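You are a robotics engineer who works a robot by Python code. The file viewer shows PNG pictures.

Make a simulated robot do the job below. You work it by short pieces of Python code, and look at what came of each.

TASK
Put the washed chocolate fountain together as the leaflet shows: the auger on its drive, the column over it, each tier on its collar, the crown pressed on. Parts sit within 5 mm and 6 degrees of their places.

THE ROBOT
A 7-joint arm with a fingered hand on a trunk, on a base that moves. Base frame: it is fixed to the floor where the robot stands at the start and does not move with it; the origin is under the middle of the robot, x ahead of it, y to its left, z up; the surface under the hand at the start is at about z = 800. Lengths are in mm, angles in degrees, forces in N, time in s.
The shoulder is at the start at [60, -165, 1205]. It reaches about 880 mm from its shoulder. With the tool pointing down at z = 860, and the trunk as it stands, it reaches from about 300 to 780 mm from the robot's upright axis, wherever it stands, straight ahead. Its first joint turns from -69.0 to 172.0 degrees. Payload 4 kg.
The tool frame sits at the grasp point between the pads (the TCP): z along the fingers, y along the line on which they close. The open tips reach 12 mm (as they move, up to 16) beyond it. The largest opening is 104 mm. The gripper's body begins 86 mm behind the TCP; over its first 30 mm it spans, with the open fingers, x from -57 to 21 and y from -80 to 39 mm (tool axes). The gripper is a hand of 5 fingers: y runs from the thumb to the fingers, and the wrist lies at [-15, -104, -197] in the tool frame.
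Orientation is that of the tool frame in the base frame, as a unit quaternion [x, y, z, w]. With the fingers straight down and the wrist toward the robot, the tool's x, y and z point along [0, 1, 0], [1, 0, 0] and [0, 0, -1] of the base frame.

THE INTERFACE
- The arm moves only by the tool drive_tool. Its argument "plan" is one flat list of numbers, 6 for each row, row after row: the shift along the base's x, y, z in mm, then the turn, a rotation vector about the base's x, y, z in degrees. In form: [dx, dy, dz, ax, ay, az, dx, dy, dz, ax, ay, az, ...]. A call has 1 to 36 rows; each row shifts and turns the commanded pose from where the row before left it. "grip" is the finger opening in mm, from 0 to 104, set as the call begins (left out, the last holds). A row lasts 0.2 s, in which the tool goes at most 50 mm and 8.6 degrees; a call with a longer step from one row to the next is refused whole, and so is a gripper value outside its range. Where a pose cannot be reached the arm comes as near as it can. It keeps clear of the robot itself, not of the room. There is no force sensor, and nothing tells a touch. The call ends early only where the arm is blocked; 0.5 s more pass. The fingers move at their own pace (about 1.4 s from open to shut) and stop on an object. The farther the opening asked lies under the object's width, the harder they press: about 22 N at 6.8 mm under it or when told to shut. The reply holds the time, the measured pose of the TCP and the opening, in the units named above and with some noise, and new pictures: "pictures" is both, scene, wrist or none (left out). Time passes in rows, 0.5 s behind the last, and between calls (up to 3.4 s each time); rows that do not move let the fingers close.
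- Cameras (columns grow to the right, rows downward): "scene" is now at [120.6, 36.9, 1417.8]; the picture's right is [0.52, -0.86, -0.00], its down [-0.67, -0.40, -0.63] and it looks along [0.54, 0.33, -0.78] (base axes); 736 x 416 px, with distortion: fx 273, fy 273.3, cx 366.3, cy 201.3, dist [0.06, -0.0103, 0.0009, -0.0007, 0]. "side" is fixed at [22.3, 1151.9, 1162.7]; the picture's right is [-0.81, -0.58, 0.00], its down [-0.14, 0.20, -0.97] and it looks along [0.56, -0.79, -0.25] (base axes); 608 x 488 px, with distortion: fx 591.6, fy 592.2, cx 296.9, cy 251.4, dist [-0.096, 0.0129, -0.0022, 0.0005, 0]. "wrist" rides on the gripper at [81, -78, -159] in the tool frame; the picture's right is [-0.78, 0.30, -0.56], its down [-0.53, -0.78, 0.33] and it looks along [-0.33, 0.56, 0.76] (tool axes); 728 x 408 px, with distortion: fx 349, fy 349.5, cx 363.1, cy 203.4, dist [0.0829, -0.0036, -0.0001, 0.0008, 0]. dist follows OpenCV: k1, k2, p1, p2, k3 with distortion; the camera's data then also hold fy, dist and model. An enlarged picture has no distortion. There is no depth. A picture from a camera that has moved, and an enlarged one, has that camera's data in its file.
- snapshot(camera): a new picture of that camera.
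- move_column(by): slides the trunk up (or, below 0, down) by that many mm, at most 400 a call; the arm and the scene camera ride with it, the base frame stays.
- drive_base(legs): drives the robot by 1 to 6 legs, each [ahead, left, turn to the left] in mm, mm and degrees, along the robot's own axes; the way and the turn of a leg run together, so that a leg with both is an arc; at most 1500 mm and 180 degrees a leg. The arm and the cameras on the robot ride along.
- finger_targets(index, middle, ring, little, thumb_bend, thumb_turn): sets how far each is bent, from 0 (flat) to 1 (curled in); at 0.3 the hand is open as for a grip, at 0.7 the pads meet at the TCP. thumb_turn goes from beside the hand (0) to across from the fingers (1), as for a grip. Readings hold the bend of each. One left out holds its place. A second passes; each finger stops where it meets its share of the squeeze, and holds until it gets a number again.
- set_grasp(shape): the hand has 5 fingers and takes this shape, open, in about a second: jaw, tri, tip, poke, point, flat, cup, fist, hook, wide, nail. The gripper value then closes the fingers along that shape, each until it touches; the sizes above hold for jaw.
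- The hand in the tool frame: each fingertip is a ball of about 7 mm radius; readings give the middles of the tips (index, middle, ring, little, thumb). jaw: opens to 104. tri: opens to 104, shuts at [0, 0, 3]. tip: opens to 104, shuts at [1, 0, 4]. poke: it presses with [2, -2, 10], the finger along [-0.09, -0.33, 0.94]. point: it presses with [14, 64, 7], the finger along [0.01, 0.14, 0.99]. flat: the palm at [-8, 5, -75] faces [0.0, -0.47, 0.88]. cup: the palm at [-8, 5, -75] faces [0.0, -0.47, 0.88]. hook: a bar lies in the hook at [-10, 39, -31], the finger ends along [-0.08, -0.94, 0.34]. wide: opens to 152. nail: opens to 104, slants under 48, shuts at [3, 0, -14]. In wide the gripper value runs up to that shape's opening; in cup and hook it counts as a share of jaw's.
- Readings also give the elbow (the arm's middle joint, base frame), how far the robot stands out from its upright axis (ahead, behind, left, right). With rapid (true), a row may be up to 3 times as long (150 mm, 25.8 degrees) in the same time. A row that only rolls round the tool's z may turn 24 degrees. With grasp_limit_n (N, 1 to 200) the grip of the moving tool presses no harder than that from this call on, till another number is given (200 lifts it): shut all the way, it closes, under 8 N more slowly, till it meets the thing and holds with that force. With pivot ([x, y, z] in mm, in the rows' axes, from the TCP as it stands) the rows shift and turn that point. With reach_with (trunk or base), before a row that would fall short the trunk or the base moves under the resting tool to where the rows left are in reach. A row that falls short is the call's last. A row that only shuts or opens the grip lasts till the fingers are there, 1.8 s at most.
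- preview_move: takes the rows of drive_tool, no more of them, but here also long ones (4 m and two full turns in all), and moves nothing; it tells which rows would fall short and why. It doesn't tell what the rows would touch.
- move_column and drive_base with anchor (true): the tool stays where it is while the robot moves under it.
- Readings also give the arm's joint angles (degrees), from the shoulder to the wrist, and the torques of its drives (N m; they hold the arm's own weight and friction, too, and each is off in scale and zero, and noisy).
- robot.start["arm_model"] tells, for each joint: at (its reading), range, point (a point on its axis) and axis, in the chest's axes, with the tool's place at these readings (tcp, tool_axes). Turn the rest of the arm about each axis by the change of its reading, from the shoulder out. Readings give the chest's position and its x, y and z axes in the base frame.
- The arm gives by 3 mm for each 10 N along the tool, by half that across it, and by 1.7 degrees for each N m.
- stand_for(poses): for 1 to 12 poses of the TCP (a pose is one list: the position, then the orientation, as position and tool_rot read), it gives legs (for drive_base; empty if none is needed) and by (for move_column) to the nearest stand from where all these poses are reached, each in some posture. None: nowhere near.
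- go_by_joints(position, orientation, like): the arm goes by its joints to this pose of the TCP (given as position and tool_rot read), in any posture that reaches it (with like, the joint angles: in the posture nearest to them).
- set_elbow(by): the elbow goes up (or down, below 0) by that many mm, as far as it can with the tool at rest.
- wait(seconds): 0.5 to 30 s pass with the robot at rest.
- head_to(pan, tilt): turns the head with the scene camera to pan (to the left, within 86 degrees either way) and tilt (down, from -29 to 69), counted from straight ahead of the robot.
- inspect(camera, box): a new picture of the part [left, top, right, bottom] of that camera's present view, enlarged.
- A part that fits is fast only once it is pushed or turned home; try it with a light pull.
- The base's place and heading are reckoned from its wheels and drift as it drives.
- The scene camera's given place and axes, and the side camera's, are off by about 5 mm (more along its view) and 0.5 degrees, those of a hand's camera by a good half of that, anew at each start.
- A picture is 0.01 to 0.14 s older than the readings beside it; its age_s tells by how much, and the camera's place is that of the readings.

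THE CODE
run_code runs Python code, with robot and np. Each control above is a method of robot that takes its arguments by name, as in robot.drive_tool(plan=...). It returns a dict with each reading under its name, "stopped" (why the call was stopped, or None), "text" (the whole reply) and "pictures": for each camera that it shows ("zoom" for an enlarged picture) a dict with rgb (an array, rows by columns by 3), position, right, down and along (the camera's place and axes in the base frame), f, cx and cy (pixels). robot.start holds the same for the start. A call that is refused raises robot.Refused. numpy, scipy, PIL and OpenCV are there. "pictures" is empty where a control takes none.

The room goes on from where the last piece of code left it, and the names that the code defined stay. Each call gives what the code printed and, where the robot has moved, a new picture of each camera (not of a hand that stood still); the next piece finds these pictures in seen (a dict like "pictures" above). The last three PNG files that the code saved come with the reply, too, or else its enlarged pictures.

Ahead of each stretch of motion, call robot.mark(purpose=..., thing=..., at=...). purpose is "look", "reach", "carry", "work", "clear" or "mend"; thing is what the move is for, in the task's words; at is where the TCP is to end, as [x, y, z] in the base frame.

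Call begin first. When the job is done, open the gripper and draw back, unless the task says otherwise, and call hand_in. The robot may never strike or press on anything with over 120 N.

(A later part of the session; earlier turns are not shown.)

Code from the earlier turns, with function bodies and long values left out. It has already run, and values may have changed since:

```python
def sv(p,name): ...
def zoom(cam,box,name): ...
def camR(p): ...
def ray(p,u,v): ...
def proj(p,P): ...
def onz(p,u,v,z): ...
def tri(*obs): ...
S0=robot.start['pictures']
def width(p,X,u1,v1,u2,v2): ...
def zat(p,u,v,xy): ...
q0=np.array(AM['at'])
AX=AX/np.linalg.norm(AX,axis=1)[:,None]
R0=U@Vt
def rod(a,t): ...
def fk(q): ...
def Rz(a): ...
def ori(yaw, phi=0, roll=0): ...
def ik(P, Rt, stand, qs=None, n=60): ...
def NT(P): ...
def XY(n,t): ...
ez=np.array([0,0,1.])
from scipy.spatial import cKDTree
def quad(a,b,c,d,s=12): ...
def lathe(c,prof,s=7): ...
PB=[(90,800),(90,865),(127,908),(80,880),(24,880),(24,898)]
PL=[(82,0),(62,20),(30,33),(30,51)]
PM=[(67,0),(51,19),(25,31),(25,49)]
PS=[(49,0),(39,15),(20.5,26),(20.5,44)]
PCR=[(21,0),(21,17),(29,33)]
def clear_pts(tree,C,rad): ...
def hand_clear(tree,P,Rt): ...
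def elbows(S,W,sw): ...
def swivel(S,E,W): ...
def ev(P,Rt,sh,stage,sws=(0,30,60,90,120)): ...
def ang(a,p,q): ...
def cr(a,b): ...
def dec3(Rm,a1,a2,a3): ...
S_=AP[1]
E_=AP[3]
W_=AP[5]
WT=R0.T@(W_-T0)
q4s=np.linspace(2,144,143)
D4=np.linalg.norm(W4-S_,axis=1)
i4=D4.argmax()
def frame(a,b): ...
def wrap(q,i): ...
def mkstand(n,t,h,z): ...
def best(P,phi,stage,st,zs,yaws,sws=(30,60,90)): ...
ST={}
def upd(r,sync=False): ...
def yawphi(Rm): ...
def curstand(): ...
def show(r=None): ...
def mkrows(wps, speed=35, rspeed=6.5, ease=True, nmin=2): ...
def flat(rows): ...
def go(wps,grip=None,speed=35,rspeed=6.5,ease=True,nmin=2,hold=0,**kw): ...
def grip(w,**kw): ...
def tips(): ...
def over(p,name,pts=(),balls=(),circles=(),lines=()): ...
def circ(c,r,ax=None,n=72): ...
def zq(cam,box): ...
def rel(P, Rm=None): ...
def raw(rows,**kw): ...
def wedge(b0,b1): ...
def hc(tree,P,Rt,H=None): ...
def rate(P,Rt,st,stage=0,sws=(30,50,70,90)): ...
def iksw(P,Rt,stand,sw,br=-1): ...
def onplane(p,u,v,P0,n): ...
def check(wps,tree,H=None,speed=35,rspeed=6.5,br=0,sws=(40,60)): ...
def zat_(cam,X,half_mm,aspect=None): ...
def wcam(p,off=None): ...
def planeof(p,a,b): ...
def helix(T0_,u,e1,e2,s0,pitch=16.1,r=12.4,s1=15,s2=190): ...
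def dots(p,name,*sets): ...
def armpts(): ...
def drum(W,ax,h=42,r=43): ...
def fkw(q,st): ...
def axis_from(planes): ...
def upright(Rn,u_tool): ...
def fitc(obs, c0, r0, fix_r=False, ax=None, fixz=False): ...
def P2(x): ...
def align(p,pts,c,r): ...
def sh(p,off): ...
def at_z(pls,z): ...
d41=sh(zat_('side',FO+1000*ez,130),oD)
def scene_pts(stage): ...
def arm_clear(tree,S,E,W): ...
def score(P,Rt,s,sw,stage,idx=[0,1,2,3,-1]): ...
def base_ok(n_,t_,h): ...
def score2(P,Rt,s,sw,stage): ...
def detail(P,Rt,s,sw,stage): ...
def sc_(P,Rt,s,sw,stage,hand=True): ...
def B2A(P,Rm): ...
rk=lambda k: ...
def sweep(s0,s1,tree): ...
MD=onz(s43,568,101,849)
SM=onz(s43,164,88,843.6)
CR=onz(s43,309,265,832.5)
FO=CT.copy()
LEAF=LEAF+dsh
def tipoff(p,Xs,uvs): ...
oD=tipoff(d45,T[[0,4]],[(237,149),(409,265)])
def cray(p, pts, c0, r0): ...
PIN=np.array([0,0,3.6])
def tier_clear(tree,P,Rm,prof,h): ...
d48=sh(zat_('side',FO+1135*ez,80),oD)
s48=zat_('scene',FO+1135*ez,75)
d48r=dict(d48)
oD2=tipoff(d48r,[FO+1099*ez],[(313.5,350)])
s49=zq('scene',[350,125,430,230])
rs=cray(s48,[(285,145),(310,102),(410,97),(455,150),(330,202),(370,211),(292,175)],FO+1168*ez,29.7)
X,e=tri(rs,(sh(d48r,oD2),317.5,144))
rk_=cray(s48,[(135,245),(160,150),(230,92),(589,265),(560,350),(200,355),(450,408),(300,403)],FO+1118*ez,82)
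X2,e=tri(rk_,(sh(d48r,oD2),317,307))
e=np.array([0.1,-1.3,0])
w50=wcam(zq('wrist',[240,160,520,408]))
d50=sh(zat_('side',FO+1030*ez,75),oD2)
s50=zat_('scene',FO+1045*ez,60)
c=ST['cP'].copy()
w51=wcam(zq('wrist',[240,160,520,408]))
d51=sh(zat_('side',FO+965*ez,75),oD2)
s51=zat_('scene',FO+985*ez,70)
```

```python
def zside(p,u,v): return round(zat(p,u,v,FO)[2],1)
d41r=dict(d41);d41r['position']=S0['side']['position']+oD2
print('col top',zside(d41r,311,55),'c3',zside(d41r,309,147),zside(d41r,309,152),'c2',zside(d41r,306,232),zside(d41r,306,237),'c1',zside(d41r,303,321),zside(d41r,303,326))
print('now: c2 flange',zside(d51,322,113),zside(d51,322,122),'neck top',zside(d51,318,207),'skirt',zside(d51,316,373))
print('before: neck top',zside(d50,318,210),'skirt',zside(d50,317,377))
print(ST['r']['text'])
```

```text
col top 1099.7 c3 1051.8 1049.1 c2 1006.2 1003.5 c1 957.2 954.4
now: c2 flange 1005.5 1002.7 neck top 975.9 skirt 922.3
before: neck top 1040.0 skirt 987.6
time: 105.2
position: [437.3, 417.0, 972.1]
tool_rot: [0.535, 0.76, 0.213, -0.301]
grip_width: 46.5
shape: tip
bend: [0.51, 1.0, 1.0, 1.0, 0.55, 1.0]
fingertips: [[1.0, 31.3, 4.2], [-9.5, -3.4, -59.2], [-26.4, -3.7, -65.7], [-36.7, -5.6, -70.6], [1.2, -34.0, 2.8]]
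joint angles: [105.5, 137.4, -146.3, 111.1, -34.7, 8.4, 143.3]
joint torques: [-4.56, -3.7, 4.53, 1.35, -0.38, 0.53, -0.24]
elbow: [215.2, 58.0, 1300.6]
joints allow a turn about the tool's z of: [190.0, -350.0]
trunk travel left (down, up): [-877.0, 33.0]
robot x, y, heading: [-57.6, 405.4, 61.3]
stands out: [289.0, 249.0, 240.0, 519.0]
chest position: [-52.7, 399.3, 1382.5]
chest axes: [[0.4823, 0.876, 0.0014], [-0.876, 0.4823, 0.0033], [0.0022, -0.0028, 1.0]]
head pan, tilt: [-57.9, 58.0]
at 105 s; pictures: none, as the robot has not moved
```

```python
robot.mark(purpose='clear',thing='large tier',at=[425,370,1130])
grip(84)
d52=sh(zat_('side',FO+965*ez,75),oD2);over(d52,'a.png',circles=[(FO+976*ez,29.7)])
PC=[(17,0),(17,74),(29,76),(26,85),(17,95),(17,123),(25,125),(21,133),(17,143),(17,169),(20,171),(17,174),(17,220)]
def scene_pts(stage):
    L=[LEAF,lathe(FO,PB),lathe(FO+880*ez,PC)]
    if stage>2:L.append(lathe(FO+924*ez,PL))
    if stage<3:L.append(lathe(MD+800*ez,PM))
    if stage>3:L.append(lathe(FO+976*ez,PM))
    if stage<4:L.append(lathe(SM+800*ez,PS))
    if stage>4:L.append(lathe(FO+1027*ez,PS))
    if stage<5:L.append(lathe(CR+800*ez,PCR))
    return cKDTree(np.vstack(L))
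TREES=[scene_pts(s) for s in range(6)]
sB=curstand()
for phi in (40,33):
  print('phi',phi)
  for y in (-105,-90,-75,-60,-45,-30,-15,0,20,40,60): print('  %4d'%y,' | '.join(detail(MD+845*ez,ori(y,phi),sB,sw,3) for sw in (30,50,70,90,110,130,150)))
```

```text
t 106.9 stop None P [438.3 417.5 968.4] cmd [437.6 417.4 969.1] ypr [19.5 43.1  0.3] grip 83.2
  q [ 105.8  137.3 -146.8  110.8  -34.6    8.4  143.1] sw 111 elbow [215.8, 60.9, 1300.8] stand [ -52.6  399.3   61.2 1381.9] tq [-4.07, -3.57, 6.51, 2.77, -0.13, 0.37, -0.19]
  tips [[0.7, 49.2, 3.4], [-8.6, -3.8, -47.3], [-24.8, -7.8, -57.3], [-35.6, -8.4, -61.0], [0.3, -49.4, 2.7]] [0.37, 0.93, 0.96, 0.96, 0.38, 0.98]
phi 40
  -105 a-38 h 45 j7: 11 | a-43 h 45 j7:  5 | a-33 h 45 j7:  0 | a-21 h 45 j7: -6 | a -9 h 45 j7: -4 | a  1 h 45 j7:  0 | a 10 h 45 j7:  2
   -90 a-28 h 29 j7: 24 | a-14 h 29 j7: 16 | a -1 h 29 j7:  6 | a 10 h 29 j7: -2 | a 14 h 29 j7: -4 | a 17 h 29 j7:  3 | a 21 h 29 j7:  9
   -75 a-10 h 22 j7: 38 | a  5 h 22 j7: 27 | a 19 h 22 j7: 15 | a 26 h 22 j7:  4 | a 26 h 22 j7: -7 | a 26 h 22 j7:  2 | a 26 h 22 j7: 13
   -60 a 16 h 25 j2: 47 | a 27 h 25 j7: 41 | a 27 h 25 j7: 26 | a 27 h 25 j7: 12 | a 27 h 25 j7: -2 | a 27 h 25 j7:  1 | a 27 h 25 j7: 15
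   -45 a 34 h 34 j2: 47 | a 33 h 34 j1: 52 | a 18 h 34 j7: 42 | a  5 h 34 j7: 21 | a  5 h 34 j7:  1 | a 20 h 34 j7:  2 | a 34 h 34 j7: 20
   -30 a 17 h 53 j2: 50 | a  2 h 53 j1: 51 | a -9 h 53 j1: 46 | a-16 h 53 j7: 36 | a-16 h 53 j7: -5 | a -5 h 53 j7: 17 | a 10 h 53 j7: 36
   -15 a -7 h 76 j4: 42 | a-21 h 76 j4: 42 | a-30 h 76 j4: 42 | a-31 h 76 j5: 17 | a-23 h 76 j5: 12 | a-10 h 76 j4: 42 | a  3 h 76 j4: 42
     0      -      |      -      |      -      |      -      |      -      |      -      |      -     
    20      -      |      -      |      -      |      -      |      -      |      -      |      -     
    40      -      |      -      |      -      |      -      |      -      |      -      |      -     
    60      -      |      -      |      -      |      -      |      -      |      -      |      -     
phi 33
  -105 a-43 h 60 j7: 18 | a-38 h 60 j7: 13 | a-24 h 60 j7:  7 | a -9 h 60 j7:  2 | a  2 h 60 j7: -2 | a 13 h 60 j7: -5 | a 21 h 60 j7: -6
   -90 a-26 h 46 j7: 32 | a -8 h 46 j7: 23 | a  5 h 46 j7: 15 | a 14 h 46 j7:  6 | a 22 h 46 j7: -1 | a 30 h 46 j7: -7 | a 35 h 46 j7: -2
   -75 a -7 h 40 j7: 46 | a  9 h 40 j7: 35 | a 24 h 40 j7: 24 | a 34 h 40 j7: 13 | a 38 h 40 j7:  2 | a 38 h 40 j7: -7 | a 37 h 40 j7:  1
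   -60 a 17 h 40 j2: 49 | a 33 h 40 j7: 50 | a 43 h 40 j7: 36 | a 37 h 40 j7: 22 | a 46 h 40 j7:  8 | a 46 h 40 j7: -5 | a 46 h 40 j7:  3
   -45 a 45 h 50 j2: 49 | a 36 h 50 j1: 53 | a 18 h 50 j1: 48 | a 10 h 50 j7: 34 | a 18 h 50 j7: 15 | a 38 h 50 j7: -3 | a 50 h 50 j7:  6
   -30 a 25 h 63 j2: 50 | a  9 h 63 j1: 52 | a -3 h 63 j1: 46 | a-11 h 63 j1: 43 | a -1 h 63 j7: 23 | a 13 h 63 j7: -7 | a 30 h 63 j7: 18
   -15 a  0 h 80 j4: 47 | a-15 h 80 j4: 47 | a-26 h 80 j4: 47 | a-23 h 80 j1: 45 | a -8 h 80 j5: -8 | a  6 h 80 j4: 47 | a 19 h 80 j4: 47
     0 a-20 h 87 j4: 31 | a-26 h 87 j4: 31 | a-24 h 87 j4: 31 | a-16 h 87 j5: 23 | a -5 h 87 j5: -7 | a  6 h 87 j5:  8 | a 16 h 87 j4: 31
    20      -      |      -      |      -      |      -      |      -      |      -      |      -     
    40      -      |      -      |      -      |      -      |      -      |      -      |      -     
    60      -      |      -      |      -      |      -      |      -      |      -      |      -
at 107 s; pictures: scene, wrist, side, a.png
```

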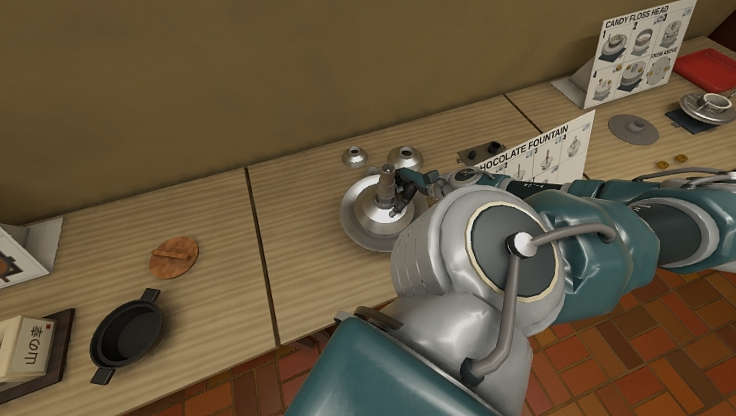

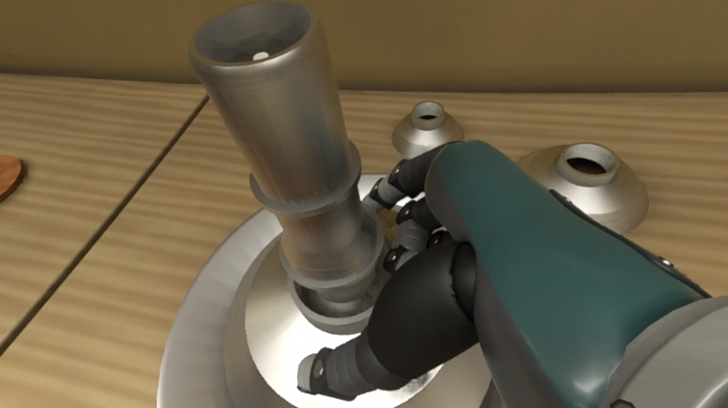

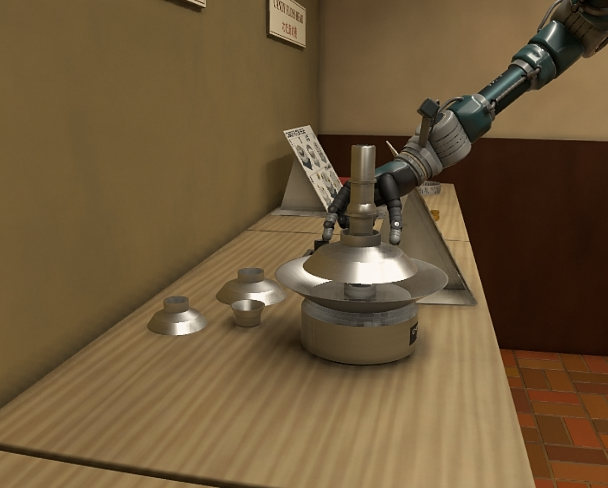

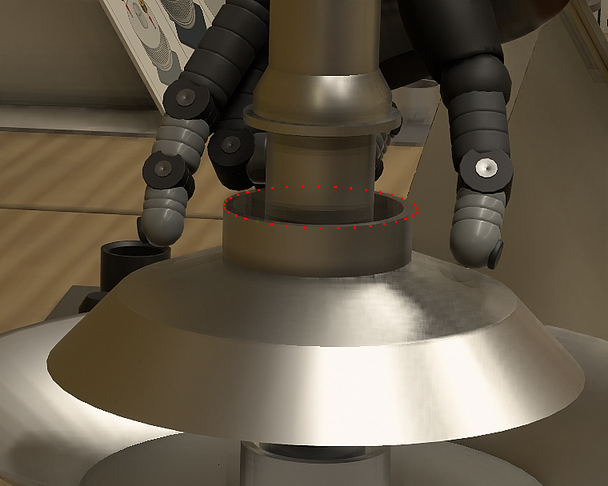

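```python
H4=np.array([[-15,-104,-197,48],[-15,-74,-157,36],[-15,-53,-129,38],[-15,-35,-105,35],[-35,-5,-92,22],[0,-5,-92,22],[-35,25,-75,18],[3,25,-78,18],[5,-40,-75,18],[2,-48,-45,13],[0,-54,-18,10],[0,-50,3,8],[0,50,3,8],[6,56,-35,10],[4,56,-14,9],[-10,28,-32,10],[-10,6,-35,9],[-27,28,-36,10],[-45,25,-45,10],[85,-84,-168,27]],float)
def armtab(poses,stage,sws=(50,70,90,110,130)):
    s=curstand()
    for P,Rm in poses:
        o=[]
        for sw in sws:
            r=iksw(P,Rm,s,sw,0)
            o.append('   -    ' if r is None else '%4d/%3d'%(arm_clear(TREES[stage],*r[2:]),r[1]))
        print(P,'hand %3d'%hc(TREES[stage],P,Rm,H4).min(),' '.join(o))
RM=ori(-58,36);GM=MD+843*ez-RM@PIN
c=ST['cP'].copy();Rc=ST['cR'];bk=-Rc[:,2]*[1,1,0];bk/=np.linalg.norm(bk)
wps=[(c+bk*14+32*ez,Rc),(c+bk*45+[25,0,105],ori(12,42)),(np.array([590,345,1085.]),ori(-22,39)),(np.array([700,340,1000.]),ori(-52,36)),(GM+34*ez,RM)]
rows,poses=mkrows(wps,36,7);print(len(rows));armtab(poses+[(GM,RM)],3)
print(robot.preview_move(plan=flat(np.vstack([rows,[0,0,-34,0,0,0]])))['text'][:200])
```

```text
19
[438.6 413.  979.7] hand   7   50/ 27   50/ 15   50/  2   50/  2   50/  0
[ 442.3  404.5 1000.6] hand  18   58/ 27   58/ 13   58/  0   58/  7   58/  6
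[ 451.4  393.2 1031.8] hand  26   78/ 26   78/ 11   78/ -2   78/  6   78/ 15
[ 465.1  382.5 1061.4] hand  25  102/ 25  102/  9  102/ -4  102/  5  102/ 15
[ 488.5  370.4 1076.6] hand  31  114/ 24  114/  8  114/ -3  114/  5  114/ 14
[ 511.   361.9 1080.3] hand  39  117/ 24  117/  8  117/ -2  117/  6  117/ 15
[ 532.1  355.5 1082.6] hand  51  119/ 24  119/  8  119/  0  119/  8  119/ 16
[ 553.1  350.4 1084. ] hand  65  119/ 25  119/  9  119/  1  119/ 10  119/ 10
[ 574.5  346.7 1084.8] hand  80  120/ 25  120/  9  120/  4  120/ 12  120/  0
[ 597.3  344.5 1084.4] hand  90  121/ 27  121/ 11  121/  8  121/ 16  121/  2
[ 621.6  343.  1076.2] hand  95  114/ 29  118/ 13  118/ 12  118/ 21  118/  3
[ 646.5  341.8 1061.5] hand 101  102/ 32  108/ 16  108/ 17  108/ 24  108/  2
[ 671.5  340.8 1040.9] hand  91   88/ 36   91/ 21   91/ 11   91/ 18   91/  0
[ 693.3  340.1 1014.3] hand  77   72/ 40   77/ 27   77/ 13   77/  7   77/  1
[705.  340.  982.2] hand  67   60/ 43   62/ 33   67/ 22   67/  7   67/  2
[711.8 340.1 948.4] hand  65   50/ 46   49/ 38   59/ 28   65/ 11   65/  2
[715.7 340.2 914.3] hand  65   47/ 49   38/ 40   44/ 25   61/  9   64/  1
[716.9 340.4 891.4] hand  65   42/ 51   34/ 38   35/ 23   52/  7   64/  0
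[717.  340.6 879.9] hand  59   41/ 52   34/ 37   32/ 22   47/  6   62/  0
[717.  340.6 845.9] hand  35   36/ 49   38/ 34   30/ 19   37/  4   38/ -2
would fall short: row 16, 17, 18, 19, 20 (row 16: joint 3, 7 at its end (1 is at the shoulder); short by 24.0 mm and 2.0 degrees; another posture of the arm reaches the last pose; with reach_with the
at 107 s; pictures: scene, wrist, side
```

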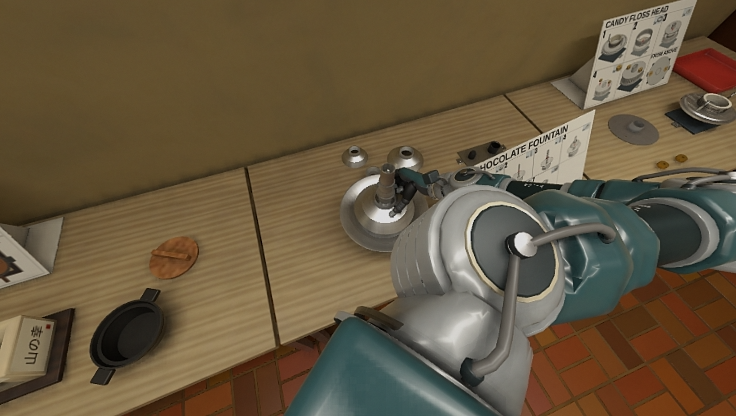

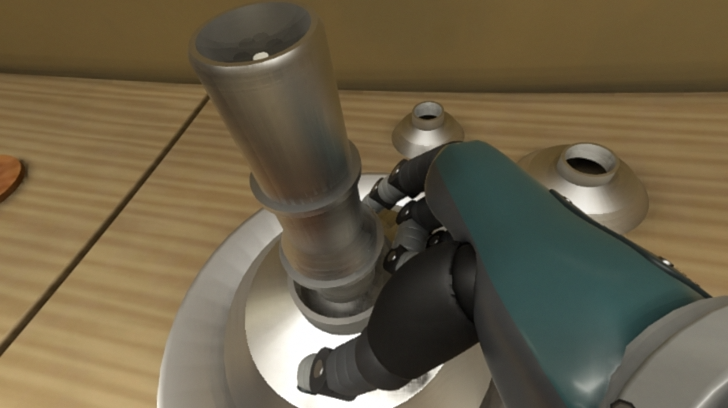

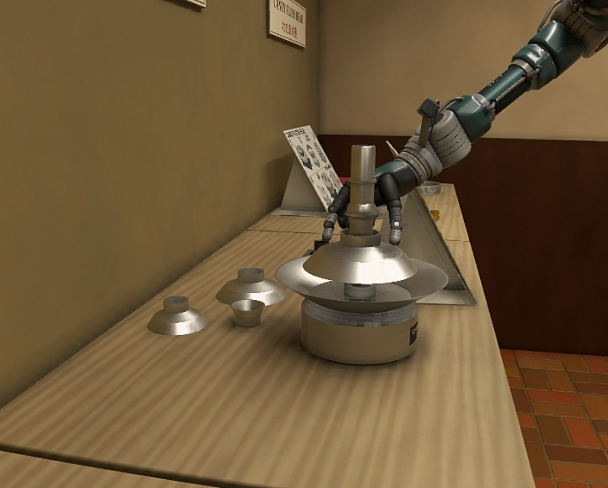

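```python
print(robot.preview_move(plan=flat(np.vstack([rows,[0,0,-34,0,0,0]])))['text'][:600])
def ikall(P,Rt,stand,sw):
    Rb=Rz(stand[2]);o=np.array([stand[0],stand[1],stand[3]]);p=Rb.T@(P-o);Rr=Rb.T@Rt
    W=p+Rr@WT;d=np.linalg.norm(W-S_)
    q4=np.interp(-d,-D4[i4:],q4s[i4:]);R4=rod(AX[3],np.radians(q4-q0[3]));W1=E_+R4@(W_-E_)
    E=elbows(S_,W,sw);Rs=frame(W-S_,E-S_)@frame(W1-S_,E_-S_).T
    A=sorted([wrap(x+q0[:3],[0,1,2]) for x in dec3(Rs,*AX[:3])],key=lambda a:a[1])
    B=sorted([wrap(x+q0[4:],[4,5,6]) for x in dec3((Rs@R4).T@Rr@R0.T,*AX[4:])],key=lambda a:a[1])
    return A,q4,B,Rb@E+o
for P,Rm in (poses[4],poses[9],poses[13],(GM,RM)):
    print(P)
    for sw in (40,55,70,85,100,115,130):
        A,q4,B,E=ikall(P,Rm,sB,sw);print('   ',sw,A[0].round(),A[1].round(),round(q4),B[0].round(),B[1].round(),E.round())
```

```text
would fall short: row 16, 17, 18, 19, 20 (row 16: joint 3, 7 at its end (1 is at the shoulder); short by 24.0 mm and 2.0 degrees; another posture of the arm reaches the last pose; with reach_with the robot looks for a place from which the rows are in reach)
fingertips at the last pose, as now bent (base frame): [[745.0, 301.0, 843.0], [685.0, 325.0, 878.0], [667.0, 319.0, 877.0], [657.0, 312.0, 874.0], [692.0, 384.0, 843.0]]
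[ 488.5  370.4 1076.6]
    40 [-33.  12.  72.] [ 147.  168. -108.] 119 [ 72. -71.  16.] [-108.   71. -164.] [ 110.  175. 1104.]
    55 [-45.  16.  67.] [ 135.  164. -113.] 119 [ 78. -58.  20.] [-102.   58. -160.] [ 108.  122. 1151.]
    70 [-57.  21.  62.] [ 123.  159. -117.] 119 [ 83. -45.  23.] [ -97.   45. -157.] [ 117.   79. 1207.]
    85 [-69.  28.  59.] [ 111.  152. -121.] 119 [ 89. -32.  24.] [ -91.   32. -156.] [ 138.   51. 1269.]
    100 [-82.  34.  57.] [  98.  146. -123.] 119 [ 98. -19.  22.] [ -82.   19. -158.] [ 167.   38. 1332.]
    115 [-95.  41.  57.] [  85.  139. -123.] 119 [129.  -6.  -2.] [-51.   6. 178.] [ 205.   42. 1393.]
    130 [-110.   48.   59.] [  70.  132. -121.] 119 [-114.  -10. -112.] [66. 10. 68.] [ 247.   63. 1447.]
[ 597.3  344.5 1084.4]
    40 [-31.  20.  65.] [ 149.  160. -115.] 117 [ 36. -63.  58.] [-144.   63. -122.] [ 163.  173. 1109.]
    55 [-43.  26.  61.] [ 137.  154. -119.] 117 [ 37. -55.  70.] [-143.   55. -110.] [ 169.  121. 1157.]
    70 [-55.  32.  59.] [ 125.  148. -121.] 117 [ 36. -47.  83.] [-144.   47.  -97.] [ 183.   82. 1214.]
    85 [-68.  39.  58.] [ 112.  141. -122.] 117 [ 32. -40.  99.] [-148.   40.  -81.] [ 204.   59. 1277.]
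    100 [-82.  45.  59.] [  98.  135. -121.] 117 [ 24. -34. 118.] [-156.   34.  -62.] [ 233.   53. 1341.]
    115 [-99.  52.  63.] [  81.  128. -117.] 117 [ 11. -30. 142.] [-169.   30.  -38.] [ 265.   65. 1403.]
    130 [-118.   57.   70.] [  62.  123. -110.] 117 [ -5. -29. 169.] [175.  29. -11.] [ 300.   94. 1457.]
[ 693.3  340.1 1014.3]
    40 [-20.  30.  47.] [ 160.  150. -133.] 97 [  4. -64.  92.] [-176.   64.  -88.] [ 239.  210. 1108.]
    55 [-29.  38.  42.] [ 151.  142. -138.] 97 [  8. -63. 105.] [-172.   63.  -75.] [ 257.  167. 1148.]
    70 [-38.  46.  38.] [ 142.  134. -142.] 97 [ 11. -61. 118.] [-169.   61.  -62.] [ 280.  137. 1196.]
    85 [-49.  55.  36.] [ 131.  125. -144.] 97 [ 14. -58. 131.] [-166.   58.  -49.] [ 306.  122. 1249.]
    100 [-61.  64.  37.] [ 119.  116. -143.] 97 [ 16. -55. 145.] [-164.   55.  -35.] [ 335.  122. 1303.]
    115 [-81.  73.  44.] [  99.  107. -136.] 97 [ 18. -52. 158.] [-162.   52.  -22.] [ 364.  138. 1355.]
    130 [-118.   79.   71.] [  62.  101. -109.] 97 [ 18. -48. 173.] [-162.   48.   -7.] [ 390.  169. 1400.]
[717.  340.6 845.9]
    40 [-8. 29. 33.] [ 172.  151. -147.] 64 [-16. -43. 115.] [164.  43. -65.] [ 262.  267. 1092.]
    55 [-12.  36.  22.] [ 168.  144. -158.] 64 [-11. -45. 126.] [169.  45. -54.] [ 281.  239. 1115.]
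    70 [-15.  44.  11.] [ 165.  136. -169.] 64 [ -6. -46. 138.] [174.  46. -42.] [ 305.  220. 1142.]
    85 [-16.  51.  -1.] [164. 129. 179.] 64 [ -1. -47. 149.] [179.  47. -31.] [ 331.  210. 1172.]
    100 [-14.  59. -16.] [166. 121. 164.] 64 [  4. -47. 160.] [-176.   47.  -20.] [ 358.  212. 1202.]
    115 [ -7.  66. -35.] [173. 114. 145.] 64 [  9. -46. 171.] [-171.   46.   -9.] [ 384.  223. 1232.]
    130 [  9.  71. -62.] [189. 109. 118.] 64 [  13.  -44. -178.] [-167.   44.    2.] [ 407.  245. 1257.]
at 107 s; pictures: scene, wrist, side
```

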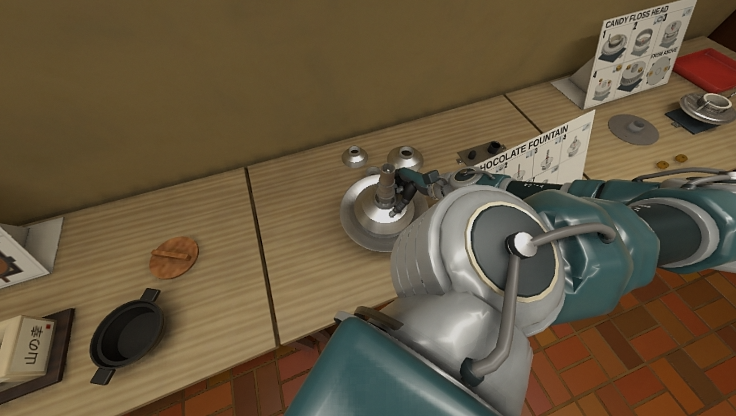

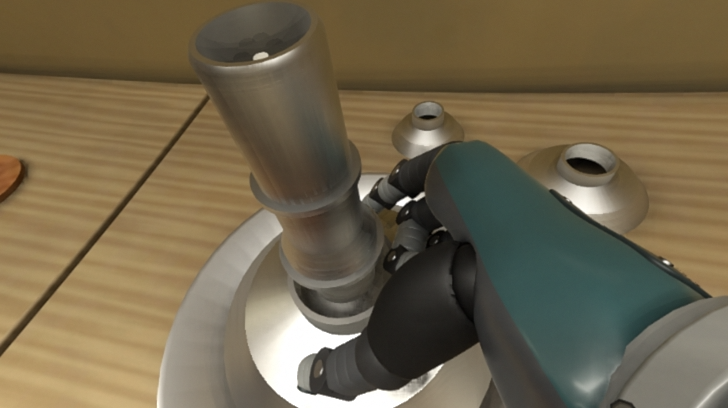

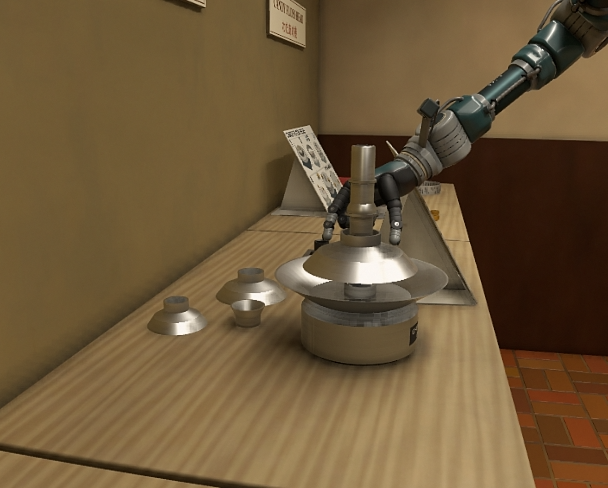

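```python
def jpath(qa,qb,stage,n=13,pr=True):
    s=curstand();out=[]
    for k in np.linspace(0,1,n):
        P,Rm,pts=fkw(qa+(qb-qa)*k,s);a=arm_clear(TREES[stage],pts[1],pts[3],pts[5]);h=hc(TREES[stage],P,Rm,H4).min();out.append(min(a,h))
        if pr: print('  %.2f'%k,P,yawphi(Rm),'elbow',pts[3],'arm %d hand %d'%(a,h))
    return min(out)
PW,RW=np.array([505,355,1120.]),ori(5,41)
A,q4,B,E=ikall(PW,RW,sB,118);qa=np.r_[A[1],q4,B[0] if abs(B[0][2]-143)<abs(B[1][2]-143) else B[1]];print(qa,B)
for z in (1000,1060):
    qb=iksw(np.array([715,340,z]),ori(-55,36),sB,58,-1)[0];print(qb);jpath(qa,qb,3,9)
```

```text
[  75.7  140.6 -113.3  120.8  127.    -5.5    8.2] [array([127. ,  -5.5,   8.2]), array([ -52.9,    5.5, -171.8])]
[-25.8  42.4  36.3  90.9   5.6 -63.6 113.4]
  0.00 [ 504.9  355.  1120. ] [ 5. 41.  0.] elbow [ 199.7   45.2 1436.4] arm 155 hand 48
  0.12 [ 538.8  419.1 1148.9] [21.7 30.  -1.9] elbow [ 276.6   83.2 1469.6] arm 199 hand 53
  0.25 [ 553.4  501.6 1155.3] [32.7 22.4 -1.2] elbow [ 344.   133.2 1470.8] arm 193 hand 84
  0.38 [ 555.7  586.2 1149.7] [38.2 19.5 -1.7] elbow [ 394.4  182.6 1441. ] arm 191 hand 139
  0.50 [ 559.4  655.6 1141.3] [36.8 21.3 -4. ] elbow [ 422.3  220.6 1386.7] arm 190 hand 190
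  0.62 [ 582.9  688.8 1130. ] [26.9 27.1 -5.9] elbow [ 424.6  239.7 1318.8] arm 160 hand 182
  0.75 [ 634.8  661.1 1104.6] [ 6.8 34.  -4.3] elbow [ 400.4  236.9 1249.7] arm 111 hand 151
  0.88 [ 695.3  547.8 1055.9] [-22.7  37.3   0.2] elbow [ 351.6  213.8 1192.2] arm 67 hand 100
  1.00 [ 715.1  340.  1000.1] [-55.  36.   0.] elbow [ 282.2  176.4 1157.1] arm 68 hand 80
[-28.8  45.7  42.3  97.3  10.8 -70.8 110.6]
  0.00 [ 504.9  355.  1120. ] [ 5. 41.  0.] elbow [ 199.7   45.2 1436.4] arm 155 hand 48
  0.12 [ 532.7  421.2 1151.5] [22.  30.  -1.2] elbow [ 274.9   83.  1471.9] arm 201 hand 52
  0.25 [ 541.1  502.5 1159.2] [33.2 22.1  0.3] elbow [ 341.2  132.4 1475.4] arm 198 hand 80
  0.38 [ 538.8  584.1 1155.5] [39.  18.6  0.4] elbow [ 391.6  180.8 1448. ] arm 199 hand 133
  0.50 [ 540.   650.9 1151. ] [37.8 19.7 -1.8] elbow [ 420.5  217.5 1396.3] arm 202 hand 188
  0.62 [ 563.1  683.5 1146.7] [27.9 25.  -4.1] elbow [ 424.7  234.9 1330.9] arm 178 hand 198
  0.75 [ 617.5  656.8 1132.3] [ 8.  31.8 -3.5] elbow [ 403.5  230.1 1264.2] arm 136 hand 173
  0.88 [ 684.7  545.4 1098.5] [-21.5  35.8   0.1] elbow [ 358.1  204.7 1208.9] arm 101 hand 131
  1.00 [ 715.1  340.  1060.1] [-55.  36.   0.] elbow [ 292.5  164.7 1176.1] arm 100 hand 113
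at 107 s; pictures: none, as the robot has not moved
```

```python
def pv(wps,extra=None,speed=40,rspeed=7.5):
    rows,poses=mkrows(wps,speed,rspeed)
    rr=rows if extra is None else np.vstack([rows,extra])
    t=robot.preview_move(plan=flat(rr))['text'].split('\nfingertips')[0];return len(rows),t[:130]
base=[(c+bk*14+32*ez,Rc),(c+bk*45+[25,0,105],ori(14,42))]
for via,y in [((740,330,1060),-10),((740,330,1000),-10),((780,330,1080),-20),((780,330,1030),-30),((820,340,1100),-30),((820,340,1040),-45),((760,340,1130),0),((760,400,1120),0),((720,340,1000),10)]:
    wps=base+[(np.array([610,340,max(1085,via[2])]),ori(8,39)),(np.array(via,float),ori(y,36)),(GM+70*ez+[5,0,0],ori(-54,36)),(GM+34*ez,RM)]
    print(via,y,pv(wps,[[0,0,-34,0,0,0]]))
```

```text
(740, 330, 1060) -10 (19, 'would fall short: row 16, 17, 18, 19, 20 (row 16: joint 3, 7 at its end (1 is at the shoulder); short by 11.0 mm and 3.0 degrees; ')
(740, 330, 1000) -10 (20, 'would fall short: row 14, 16, 17, 18, 19, 20, 21 (row 14: joint 3, 7 at its end (1 is at the shoulder); short by 7.0 mm and 4.0 de')
(780, 330, 1080) -20 (20, 'would fall short: row 17, 18, 19, 20, 21 (row 17: joint 3, 7 at its end (1 is at the shoulder); short by 13.0 mm and 2.0 degrees; ')
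(780, 330, 1030) -30 (19, 'would fall short: row 16, 17, 18, 19, 20 (row 16: joint 3, 7 at its end (1 is at the shoulder); short by 17.0 mm and 3.0 degrees; ')
(820, 340, 1100) -30 (22, 'would fall short: row 19, 20, 21, 22, 23 (row 19: joint 3, 7 at its end (1 is at the shoulder); short by 18.0 mm and 1.0 degrees; ')
(820, 340, 1040) -45 (21, 'would fall short: row 18, 19, 20, 21, 22 (row 18: joint 7 at its end (1 is at the shoulder); short by 28.0 mm and 1.0 degrees; ano')
(760, 340, 1130) 0 (21, 'would fall short: row 18, 19, 20, 21, 22 (row 18: joint 3, 7 at its end (1 is at the shoulder); short by 9.0 mm and 2.0 degrees; a')
(760, 400, 1120) 0 (22, 'would fall short: row 19, 20, 21, 22, 23 (row 19: joint 3, 7 at its end (1 is at the shoulder); short by 13.0 mm and 2.0 degrees; ')
(720, 340, 1000) 10 (22, 'would fall short: row 18, 19, 20, 21 (row 18: joint 5 at its end (1 is at the shoulder); short by 6.0 mm and 7.0 degrees; another ')
at 107 s; pictures: scene, wrist, side
```

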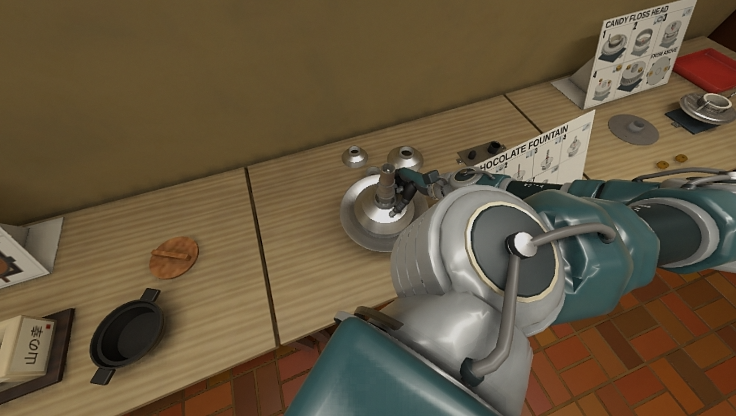

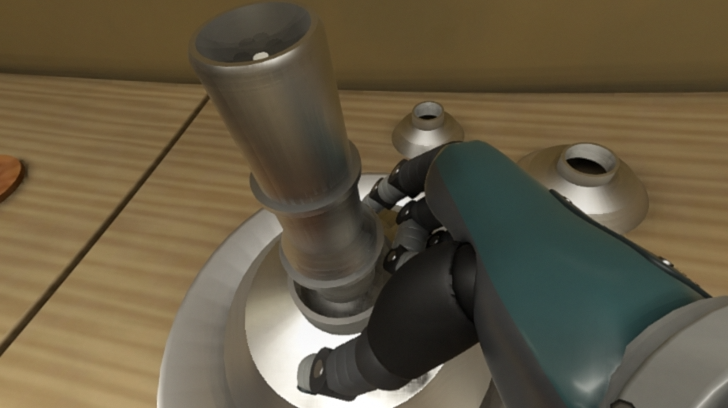

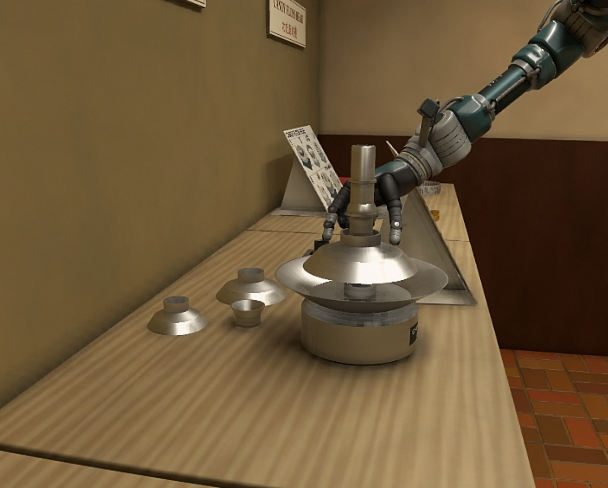

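```python
PV,RV=np.array([745,340,975.]),ori(-48,36)
for sw in (55,70,85,100,115,125,135,145,160):
    A,q4,B,E=ikall(PV,RV,sB,sw);r=iksw(PV,RV,sB,sw,0);print('   ',sw,A[0].round(),A[1].round(),round(q4),B[0].round(),E.round(),int(arm_clear(TREES[3],*r[2:])))
wps=base+[(np.array([620,340,1095.]),ori(-5,39)),(np.array([745,338,1050.]),ori(-32,36)),(PV,RV)]
print(pv(wps));rows,poses=mkrows(wps,40,7.5);armtab(poses,3,(90,110,130,150))
```

```text
55 [-21.  42.  36.] [ 159.  138. -144.] 80 [  9. -52. 102.] [ 291.  194. 1149.] 45
    70 [-28.  50.  30.] [ 152.  130. -150.] 80 [ 12. -50. 115.] [ 311.  169. 1189.] 53
    85 [-35.  58.  24.] [ 145.  122. -156.] 80 [ 15. -48. 128.] [ 334.  156. 1233.] 67
    100 [-43.  67.  19.] [ 137.  113. -161.] 80 [ 17. -45. 141.] [ 359.  156. 1278.] 82
    115 [-52.  76.  16.] [ 128.  104. -164.] 80 [ 18. -42. 155.] [ 384.  169. 1321.] 97
    125 [-61.  82.  17.] [ 119.   98. -163.] 80 [ 18. -40. 164.] [ 400.  185. 1347.] 105
    135 [-101.   88.   49.] [  79.   92. -131.] 80 [ 18. -38. 174.] [ 415.  206. 1370.] 107
    145 [143.  85. 157.] [-37.  95. -23.] 80 [  17.  -36. -175.] [ 427.  231. 1389.] 107
    160 [124.  76. 164.] [-56. 104. -16.] 80 [  14.  -33. -158.] [ 443.  276. 1410.] 107
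(15, 'every row is in reach')
[438.9 412.4 981.3] hand   7   51/  2   51/  2   51/  1   51/  7
[ 443.4  402.6 1005.4] hand  18   61/  0   61/  7   61/  8   61/ 15
[ 454.9  390.  1041.2] hand  26   84/ -3   84/  6   84/ 17   84/ 25
[ 474.9  376.7 1072.3] hand  29  109/ -3  109/  5  109/ 15  109/ 22
[ 509.9  362.4 1083.7] hand  44  115/  0  115/  7  115/ 15  115/ 22
[ 547.5  351.5 1090. ] hand  70  118/  3  118/ 10  118/ 17  118/ 23
[ 586.2  343.5 1093.8] hand  95  122/  7  122/ 14  122/ 20  122/ 25
[ 625.6  339.8 1094.9] hand 112  126/ 11  126/ 18  126/ 24  126/ 27
[ 664.9  339.  1089.9] hand 129  130/ 17  130/ 23  130/  0  130/ 31
[ 703.2  338.5 1079.7] hand 136  134/ 22  136/ 29  136/ 15  136/ 33
[ 735.   338.1 1064.5] hand 141  131/ 17  141/ 24  141/ 19  141/ 15
[ 745.   338.  1045.9] hand 135  120/ 11  133/ 17  135/ 15  135/  4
[ 745.   338.7 1014.5] hand 121   96/ 18  114/  4  121/  8  121/  1
[745.  339.6 988.2] hand 114   79/ 24   99/ 10  111/  4  113/  2
[745. 340. 975.] hand 107   72/ 28   93/ 17  107/ -5  107/  2
at 107 s; pictures: scene, wrist, side
```

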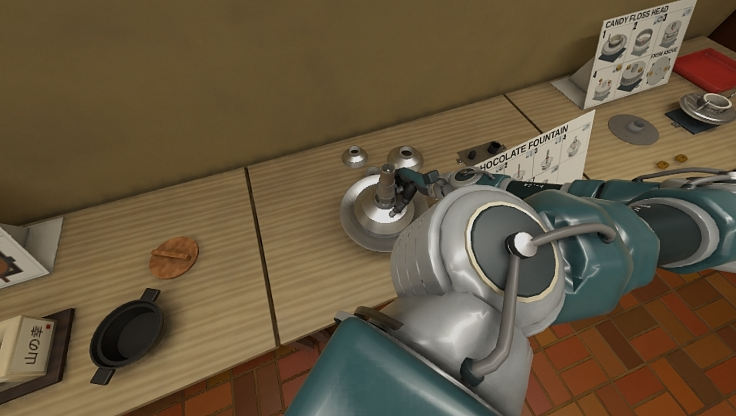

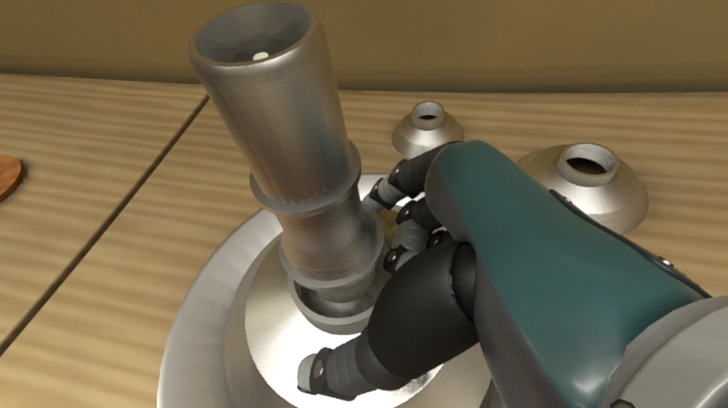

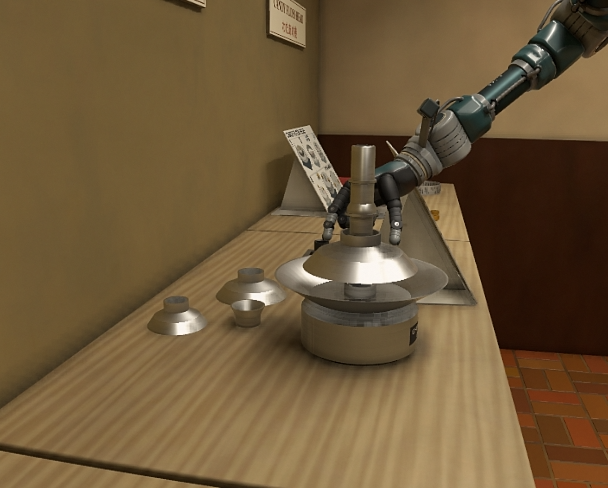

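```python
PV,RV=np.array([775,342,980.]),ori(-46,36)
wps=base+[(np.array([630,340,1095.]),ori(-5,39)),(np.array([765,340,1050.]),ori(-30,36)),(PV,RV)]
t=pv(wps);print(t);assert t[1].startswith('every')
robot.mark(purpose='reach',thing='middle tier',at=[float(x) for x in GM])
go(wps,speed=36,rspeed=7.5,grip=76)
for sw in (55,85,115,125,135,145):
    A,q4,B,E=ikall(ST['P'],ST['R'],curstand(),sw);print('   ',sw,A[0].round(),A[1].round(),round(q4),B[0].round(),E.round())
```

```text
(16, 'every row is in reach')
t 111.5 stop None P [775.2 341.6 979. ] cmd [775. 342. 980.] ypr [-46.1  36.    0.1] grip 74.5
  q [  54.3   91.  -105.8   74.4   20.5  -31.9  170.7] sw 136 elbow [416.6, 217.1, 1371.7] stand [ -50.3  399.6   61.2 1382. ] tq [5.12, 10.42, 5.67, -2.77, -0.73, -0.06, -0.17]
    55 [-17.  46.  35.] [ 163.  134. -145.] 73 [ 13. -48.  98.] [ 316.  206. 1159.]
    85 [-30.  61.  21.] [ 150.  119. -159.] 73 [ 19. -43. 122.] [ 353.  171. 1237.]
    115 [-42.  78.   7.] [ 138.  102. -173.] 73 [ 22. -36. 149.] [ 396.  183. 1319.]
    125 [-45.  84.   2.] [ 135.   96. -178.] 73 [ 22. -34. 159.] [ 409.  198. 1343.]
    135 [-30.  89. -21.] [150.  91. 159.] 73 [ 21. -32. 169.] [ 422.  217. 1364.]
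    145 [122.  85. 179.] [-58.  95.  -1.] 73 [  19.  -30. -179.] [ 433.  240. 1382.]
at 112 s; pictures: scene, wrist, side
```

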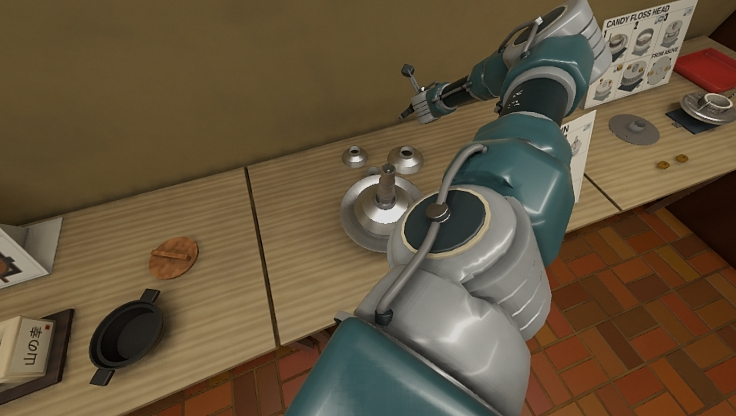

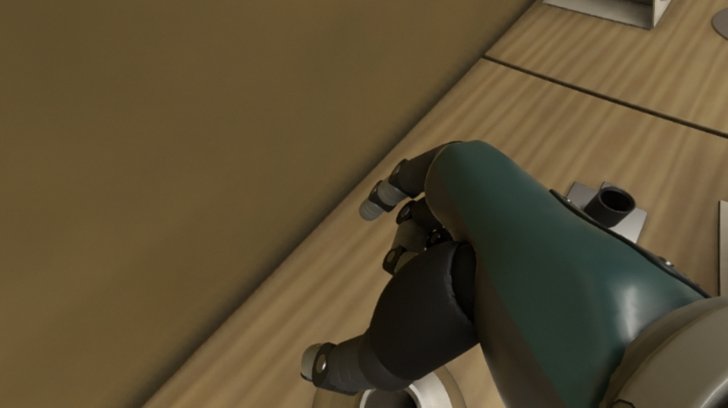

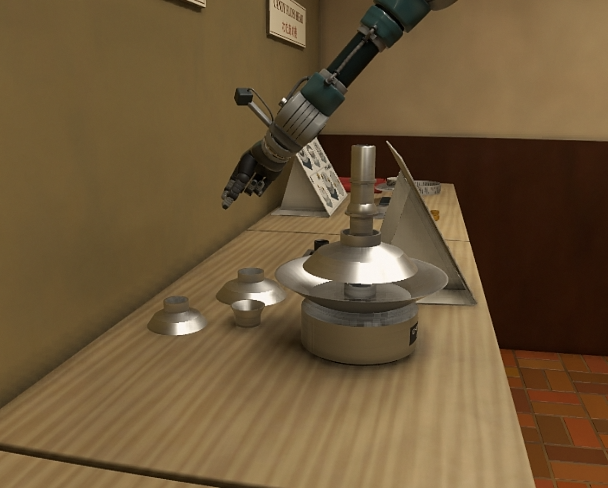

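```python
qa=np.array(ST['r']['joint angles']);sB=curstand()
for P,sw in ((GM+85*ez,62),(ST['P'],70)):
    qb=iksw(P,ori(-55,36),sB,sw,-1)[0];print(qb);jpath(qa,qb,3,9)
```

```text
[-23.1  41.7  27.7  81.1   0.5 -54.7 121. ]
  0.00 [774.2 338.6 986.2] [-45.8  36.3  -0.3] elbow [ 420.9  213.9 1371.1] arm 127 hand 132
  0.12 [767.8 440.9 983.1] [-37.   37.5  -0.6] elbow [ 431.5  240.2 1347.6] arm 103 hand 108
  0.25 [747.7 523.5 976.8] [-31.3  39.1   0.2] elbow [ 434.1  259.6 1316.8] arm 78 hand 95
  0.38 [725.2 579.7 970.7] [-29.   40.9   1.7] elbow [ 428.4  270.4 1281.6] arm 56 hand 94
  0.50 [709.6 605.  964.9] [-30.1  42.4   3.5] elbow [ 414.4  271.6 1245.1] arm 36 hand 93
  0.62 [705.5 595.8 957.7] [-34.  43.   5.] elbow [ 392.4  263.  1210.5] arm 14 hand 86
  0.75 [711.1 549.1 947.7] [-40.1  42.1   5.4] elbow [ 363.1  245.2 1181. ] arm 0 hand 69
  0.88 [718.9 463.5 936.5] [-47.3  39.7   3.9] elbow [ 327.   219.6 1159.4] arm 13 hand 54
  1.00 [717.1 340.6 931. ] [-55.  36.  -0.] elbow [ 285.2  188.2 1148.2] arm 40 hand 71
[-20.3  54.1  23.1  73.5  11.1 -54.2 121. ]
  0.00 [774.2 338.6 986.2] [-45.8  36.3  -0.3] elbow [ 420.9  213.9 1371.1] arm 127 hand 132
  0.12 [779.6 417.  993.2] [-39.   37.7  -1.6] elbow [ 429.5  234.  1354.1] arm 116 hand 120
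  0.25 [775.3 480.5 995.8] [-34.7  39.1  -1.9] elbow [ 432.9  249.  1331.7] arm 102 hand 113
  0.38 [768.  523.7 995.8] [-33.   40.3  -1.4] elbow [ 430.8  257.5 1305.7] arm 90 hand 112
  0.50 [763.2 542.9 994. ] [-33.9  41.   -0.4] elbow [ 423.2  258.8 1278.1] arm 77 hand 113
  0.62 [763.5 535.5 990.4] [-37.   41.1   0.8] elbow [ 410.1  252.6 1251.3] arm 67 hand 111
  0.75 [768.6 499.5 985.2] [-42.   40.3   1.6] elbow [ 391.8  239.  1227.2] arm 62 hand 108
  0.88 [774.6 434.4 980.1] [-48.2  38.6   1.5] elbow [ 368.6  218.7 1208. ] arm 70 hand 109
  1.00 [775.3 341.6 979.1] [-55.  36.   0.] elbow [ 341.   192.9 1195.5] arm 67 hand 125
at 112 s; pictures: none, as the robot has not moved
```

```python
Pf,Rf,_=fkw(qa,sB);eF=Pf-ST['P'];print(eF)
for d,y in (((0,0,0),-46),((0,0,-35),-46),((0,0,-35),-38),((10,0,-35),-38),((25,0,0),-46),((15,0,-20),-42)):
    P=ST['P']+d;o=[]
    for sw in (120,128,132,136,140,144):
        A,q4,B,E=ikall(P+eF,ori(y,36),sB,sw);o.append((*A[0][:2].round().astype(int).tolist(),int(B[0][2])))
    print(d,y,o,pv([(ST['cP']+d+[0,0,.01],ori(y,36))])[1][:60])
```

```text
[-1.  -3.   7.2]
(0, 0, 0) -46 [(-51, 81, 153), (-61, 85, 161), (-73, 87, 165), (219, 89, 170), (150, 87, 174), (137, 85, 179)] every row is in reach
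(0, 0, -35) -46 [(-28, 78, 156), (-19, 83, 164), (-8, 84, 168), (12, 86, 173), (43, 86, 177), (69, 85, -177)] every row is in reach
(0, 0, -35) -38 [(-35, 77, 151), (-31, 81, 162), (-25, 83, 168), (-14, 85, 174), (10, 87, -179), (48, 87, -173)] every row is in reach
(10, 0, -35) -38 [(-28, 77, 149), (-22, 81, 160), (-14, 83, 166), (-1, 85, 172), (21, 86, 178), (48, 86, -175)] every row is in reach
(25, 0, 0) -46 [(-31, 82, 148), (-19, 86, 156), (5, 88, 160), (62, 88, 165), (95, 86, 169), (106, 84, 174)] every row is in reach
(15, 0, -20) -42 [(-30, 79, 149), (-23, 83, 159), (-12, 85, 164), (12, 87, 169), (50, 87, 174), (79, 86, 179)] every row is in reach
at 112 s; pictures: scene, wrist, side
```

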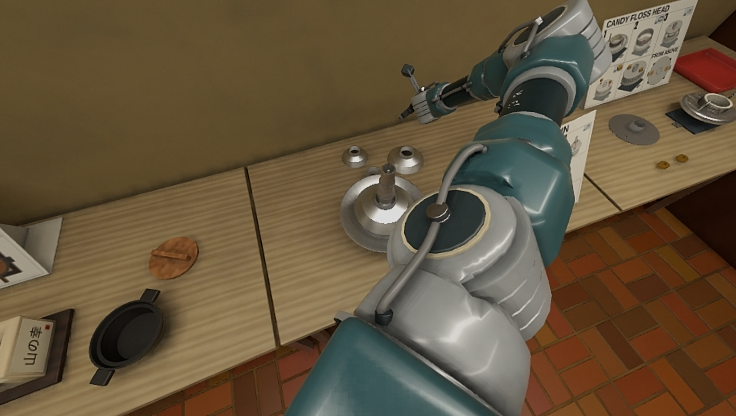

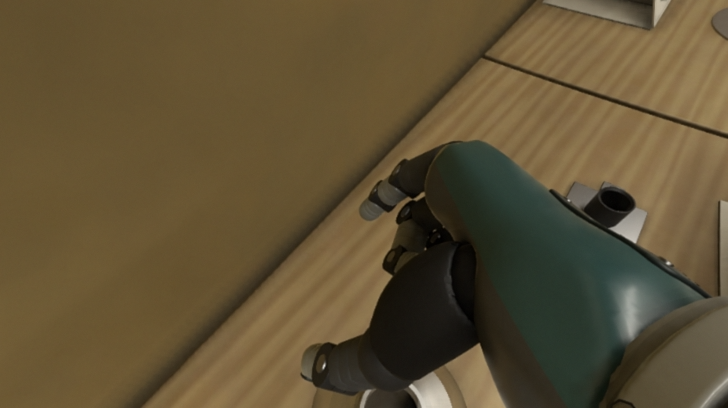

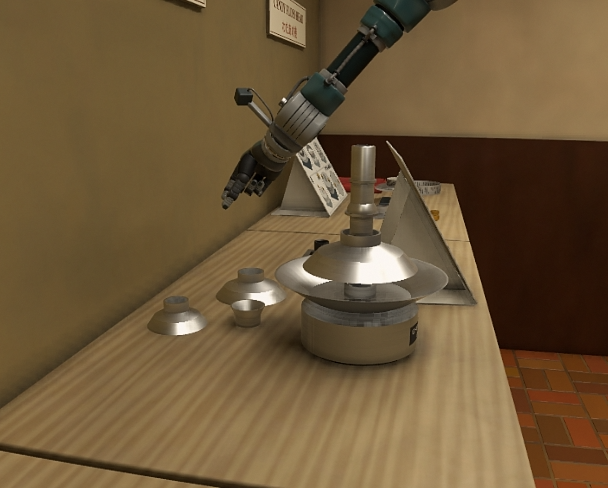

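```python
Pn,Rn=ST['cP']+[0,0,-50],ori(-50,36)
print(pv([(Pn,Rn)]),pv([(Pn,Rn),(GM+30*ez,RM),(GM,RM)]))
print([(sw,int(arm_clear(TREES[3],*iksw(Pn,Rn,sB,sw)[2:])),int(iksw(Pn,Rn,sB,sw)[3][2])) for sw in (40,50,60,70,80,100,120)])
go([(Pn,Rn)],speed=25)
```

```text
(4, 'every row is in reach') (7, 'every row is in reach')
[(40, 42, 1120), (50, 37, 1137), (60, 36, 1156), (70, 39, 1178), (80, 46, 1201), (100, 66, 1249), (120, 89, 1294)]
t 113.0 stop None P [774.6 341.7 929.3] cmd [775. 342. 930.] ypr [-49.7  35.8   0.2] grip 74.5
  q [ 20.6  82.8 -73.7  66.7  19.2 -33.7 174.2] sw 135 elbow [423.3, 239.6, 1327.0] stand [ -49.9  400.8   61.2 1381.8] tq [6.65, 15.96, 4.78, -3.19, -0.64, -0.26, -0.07]
at 113 s; pictures: scene, wrist, side
```

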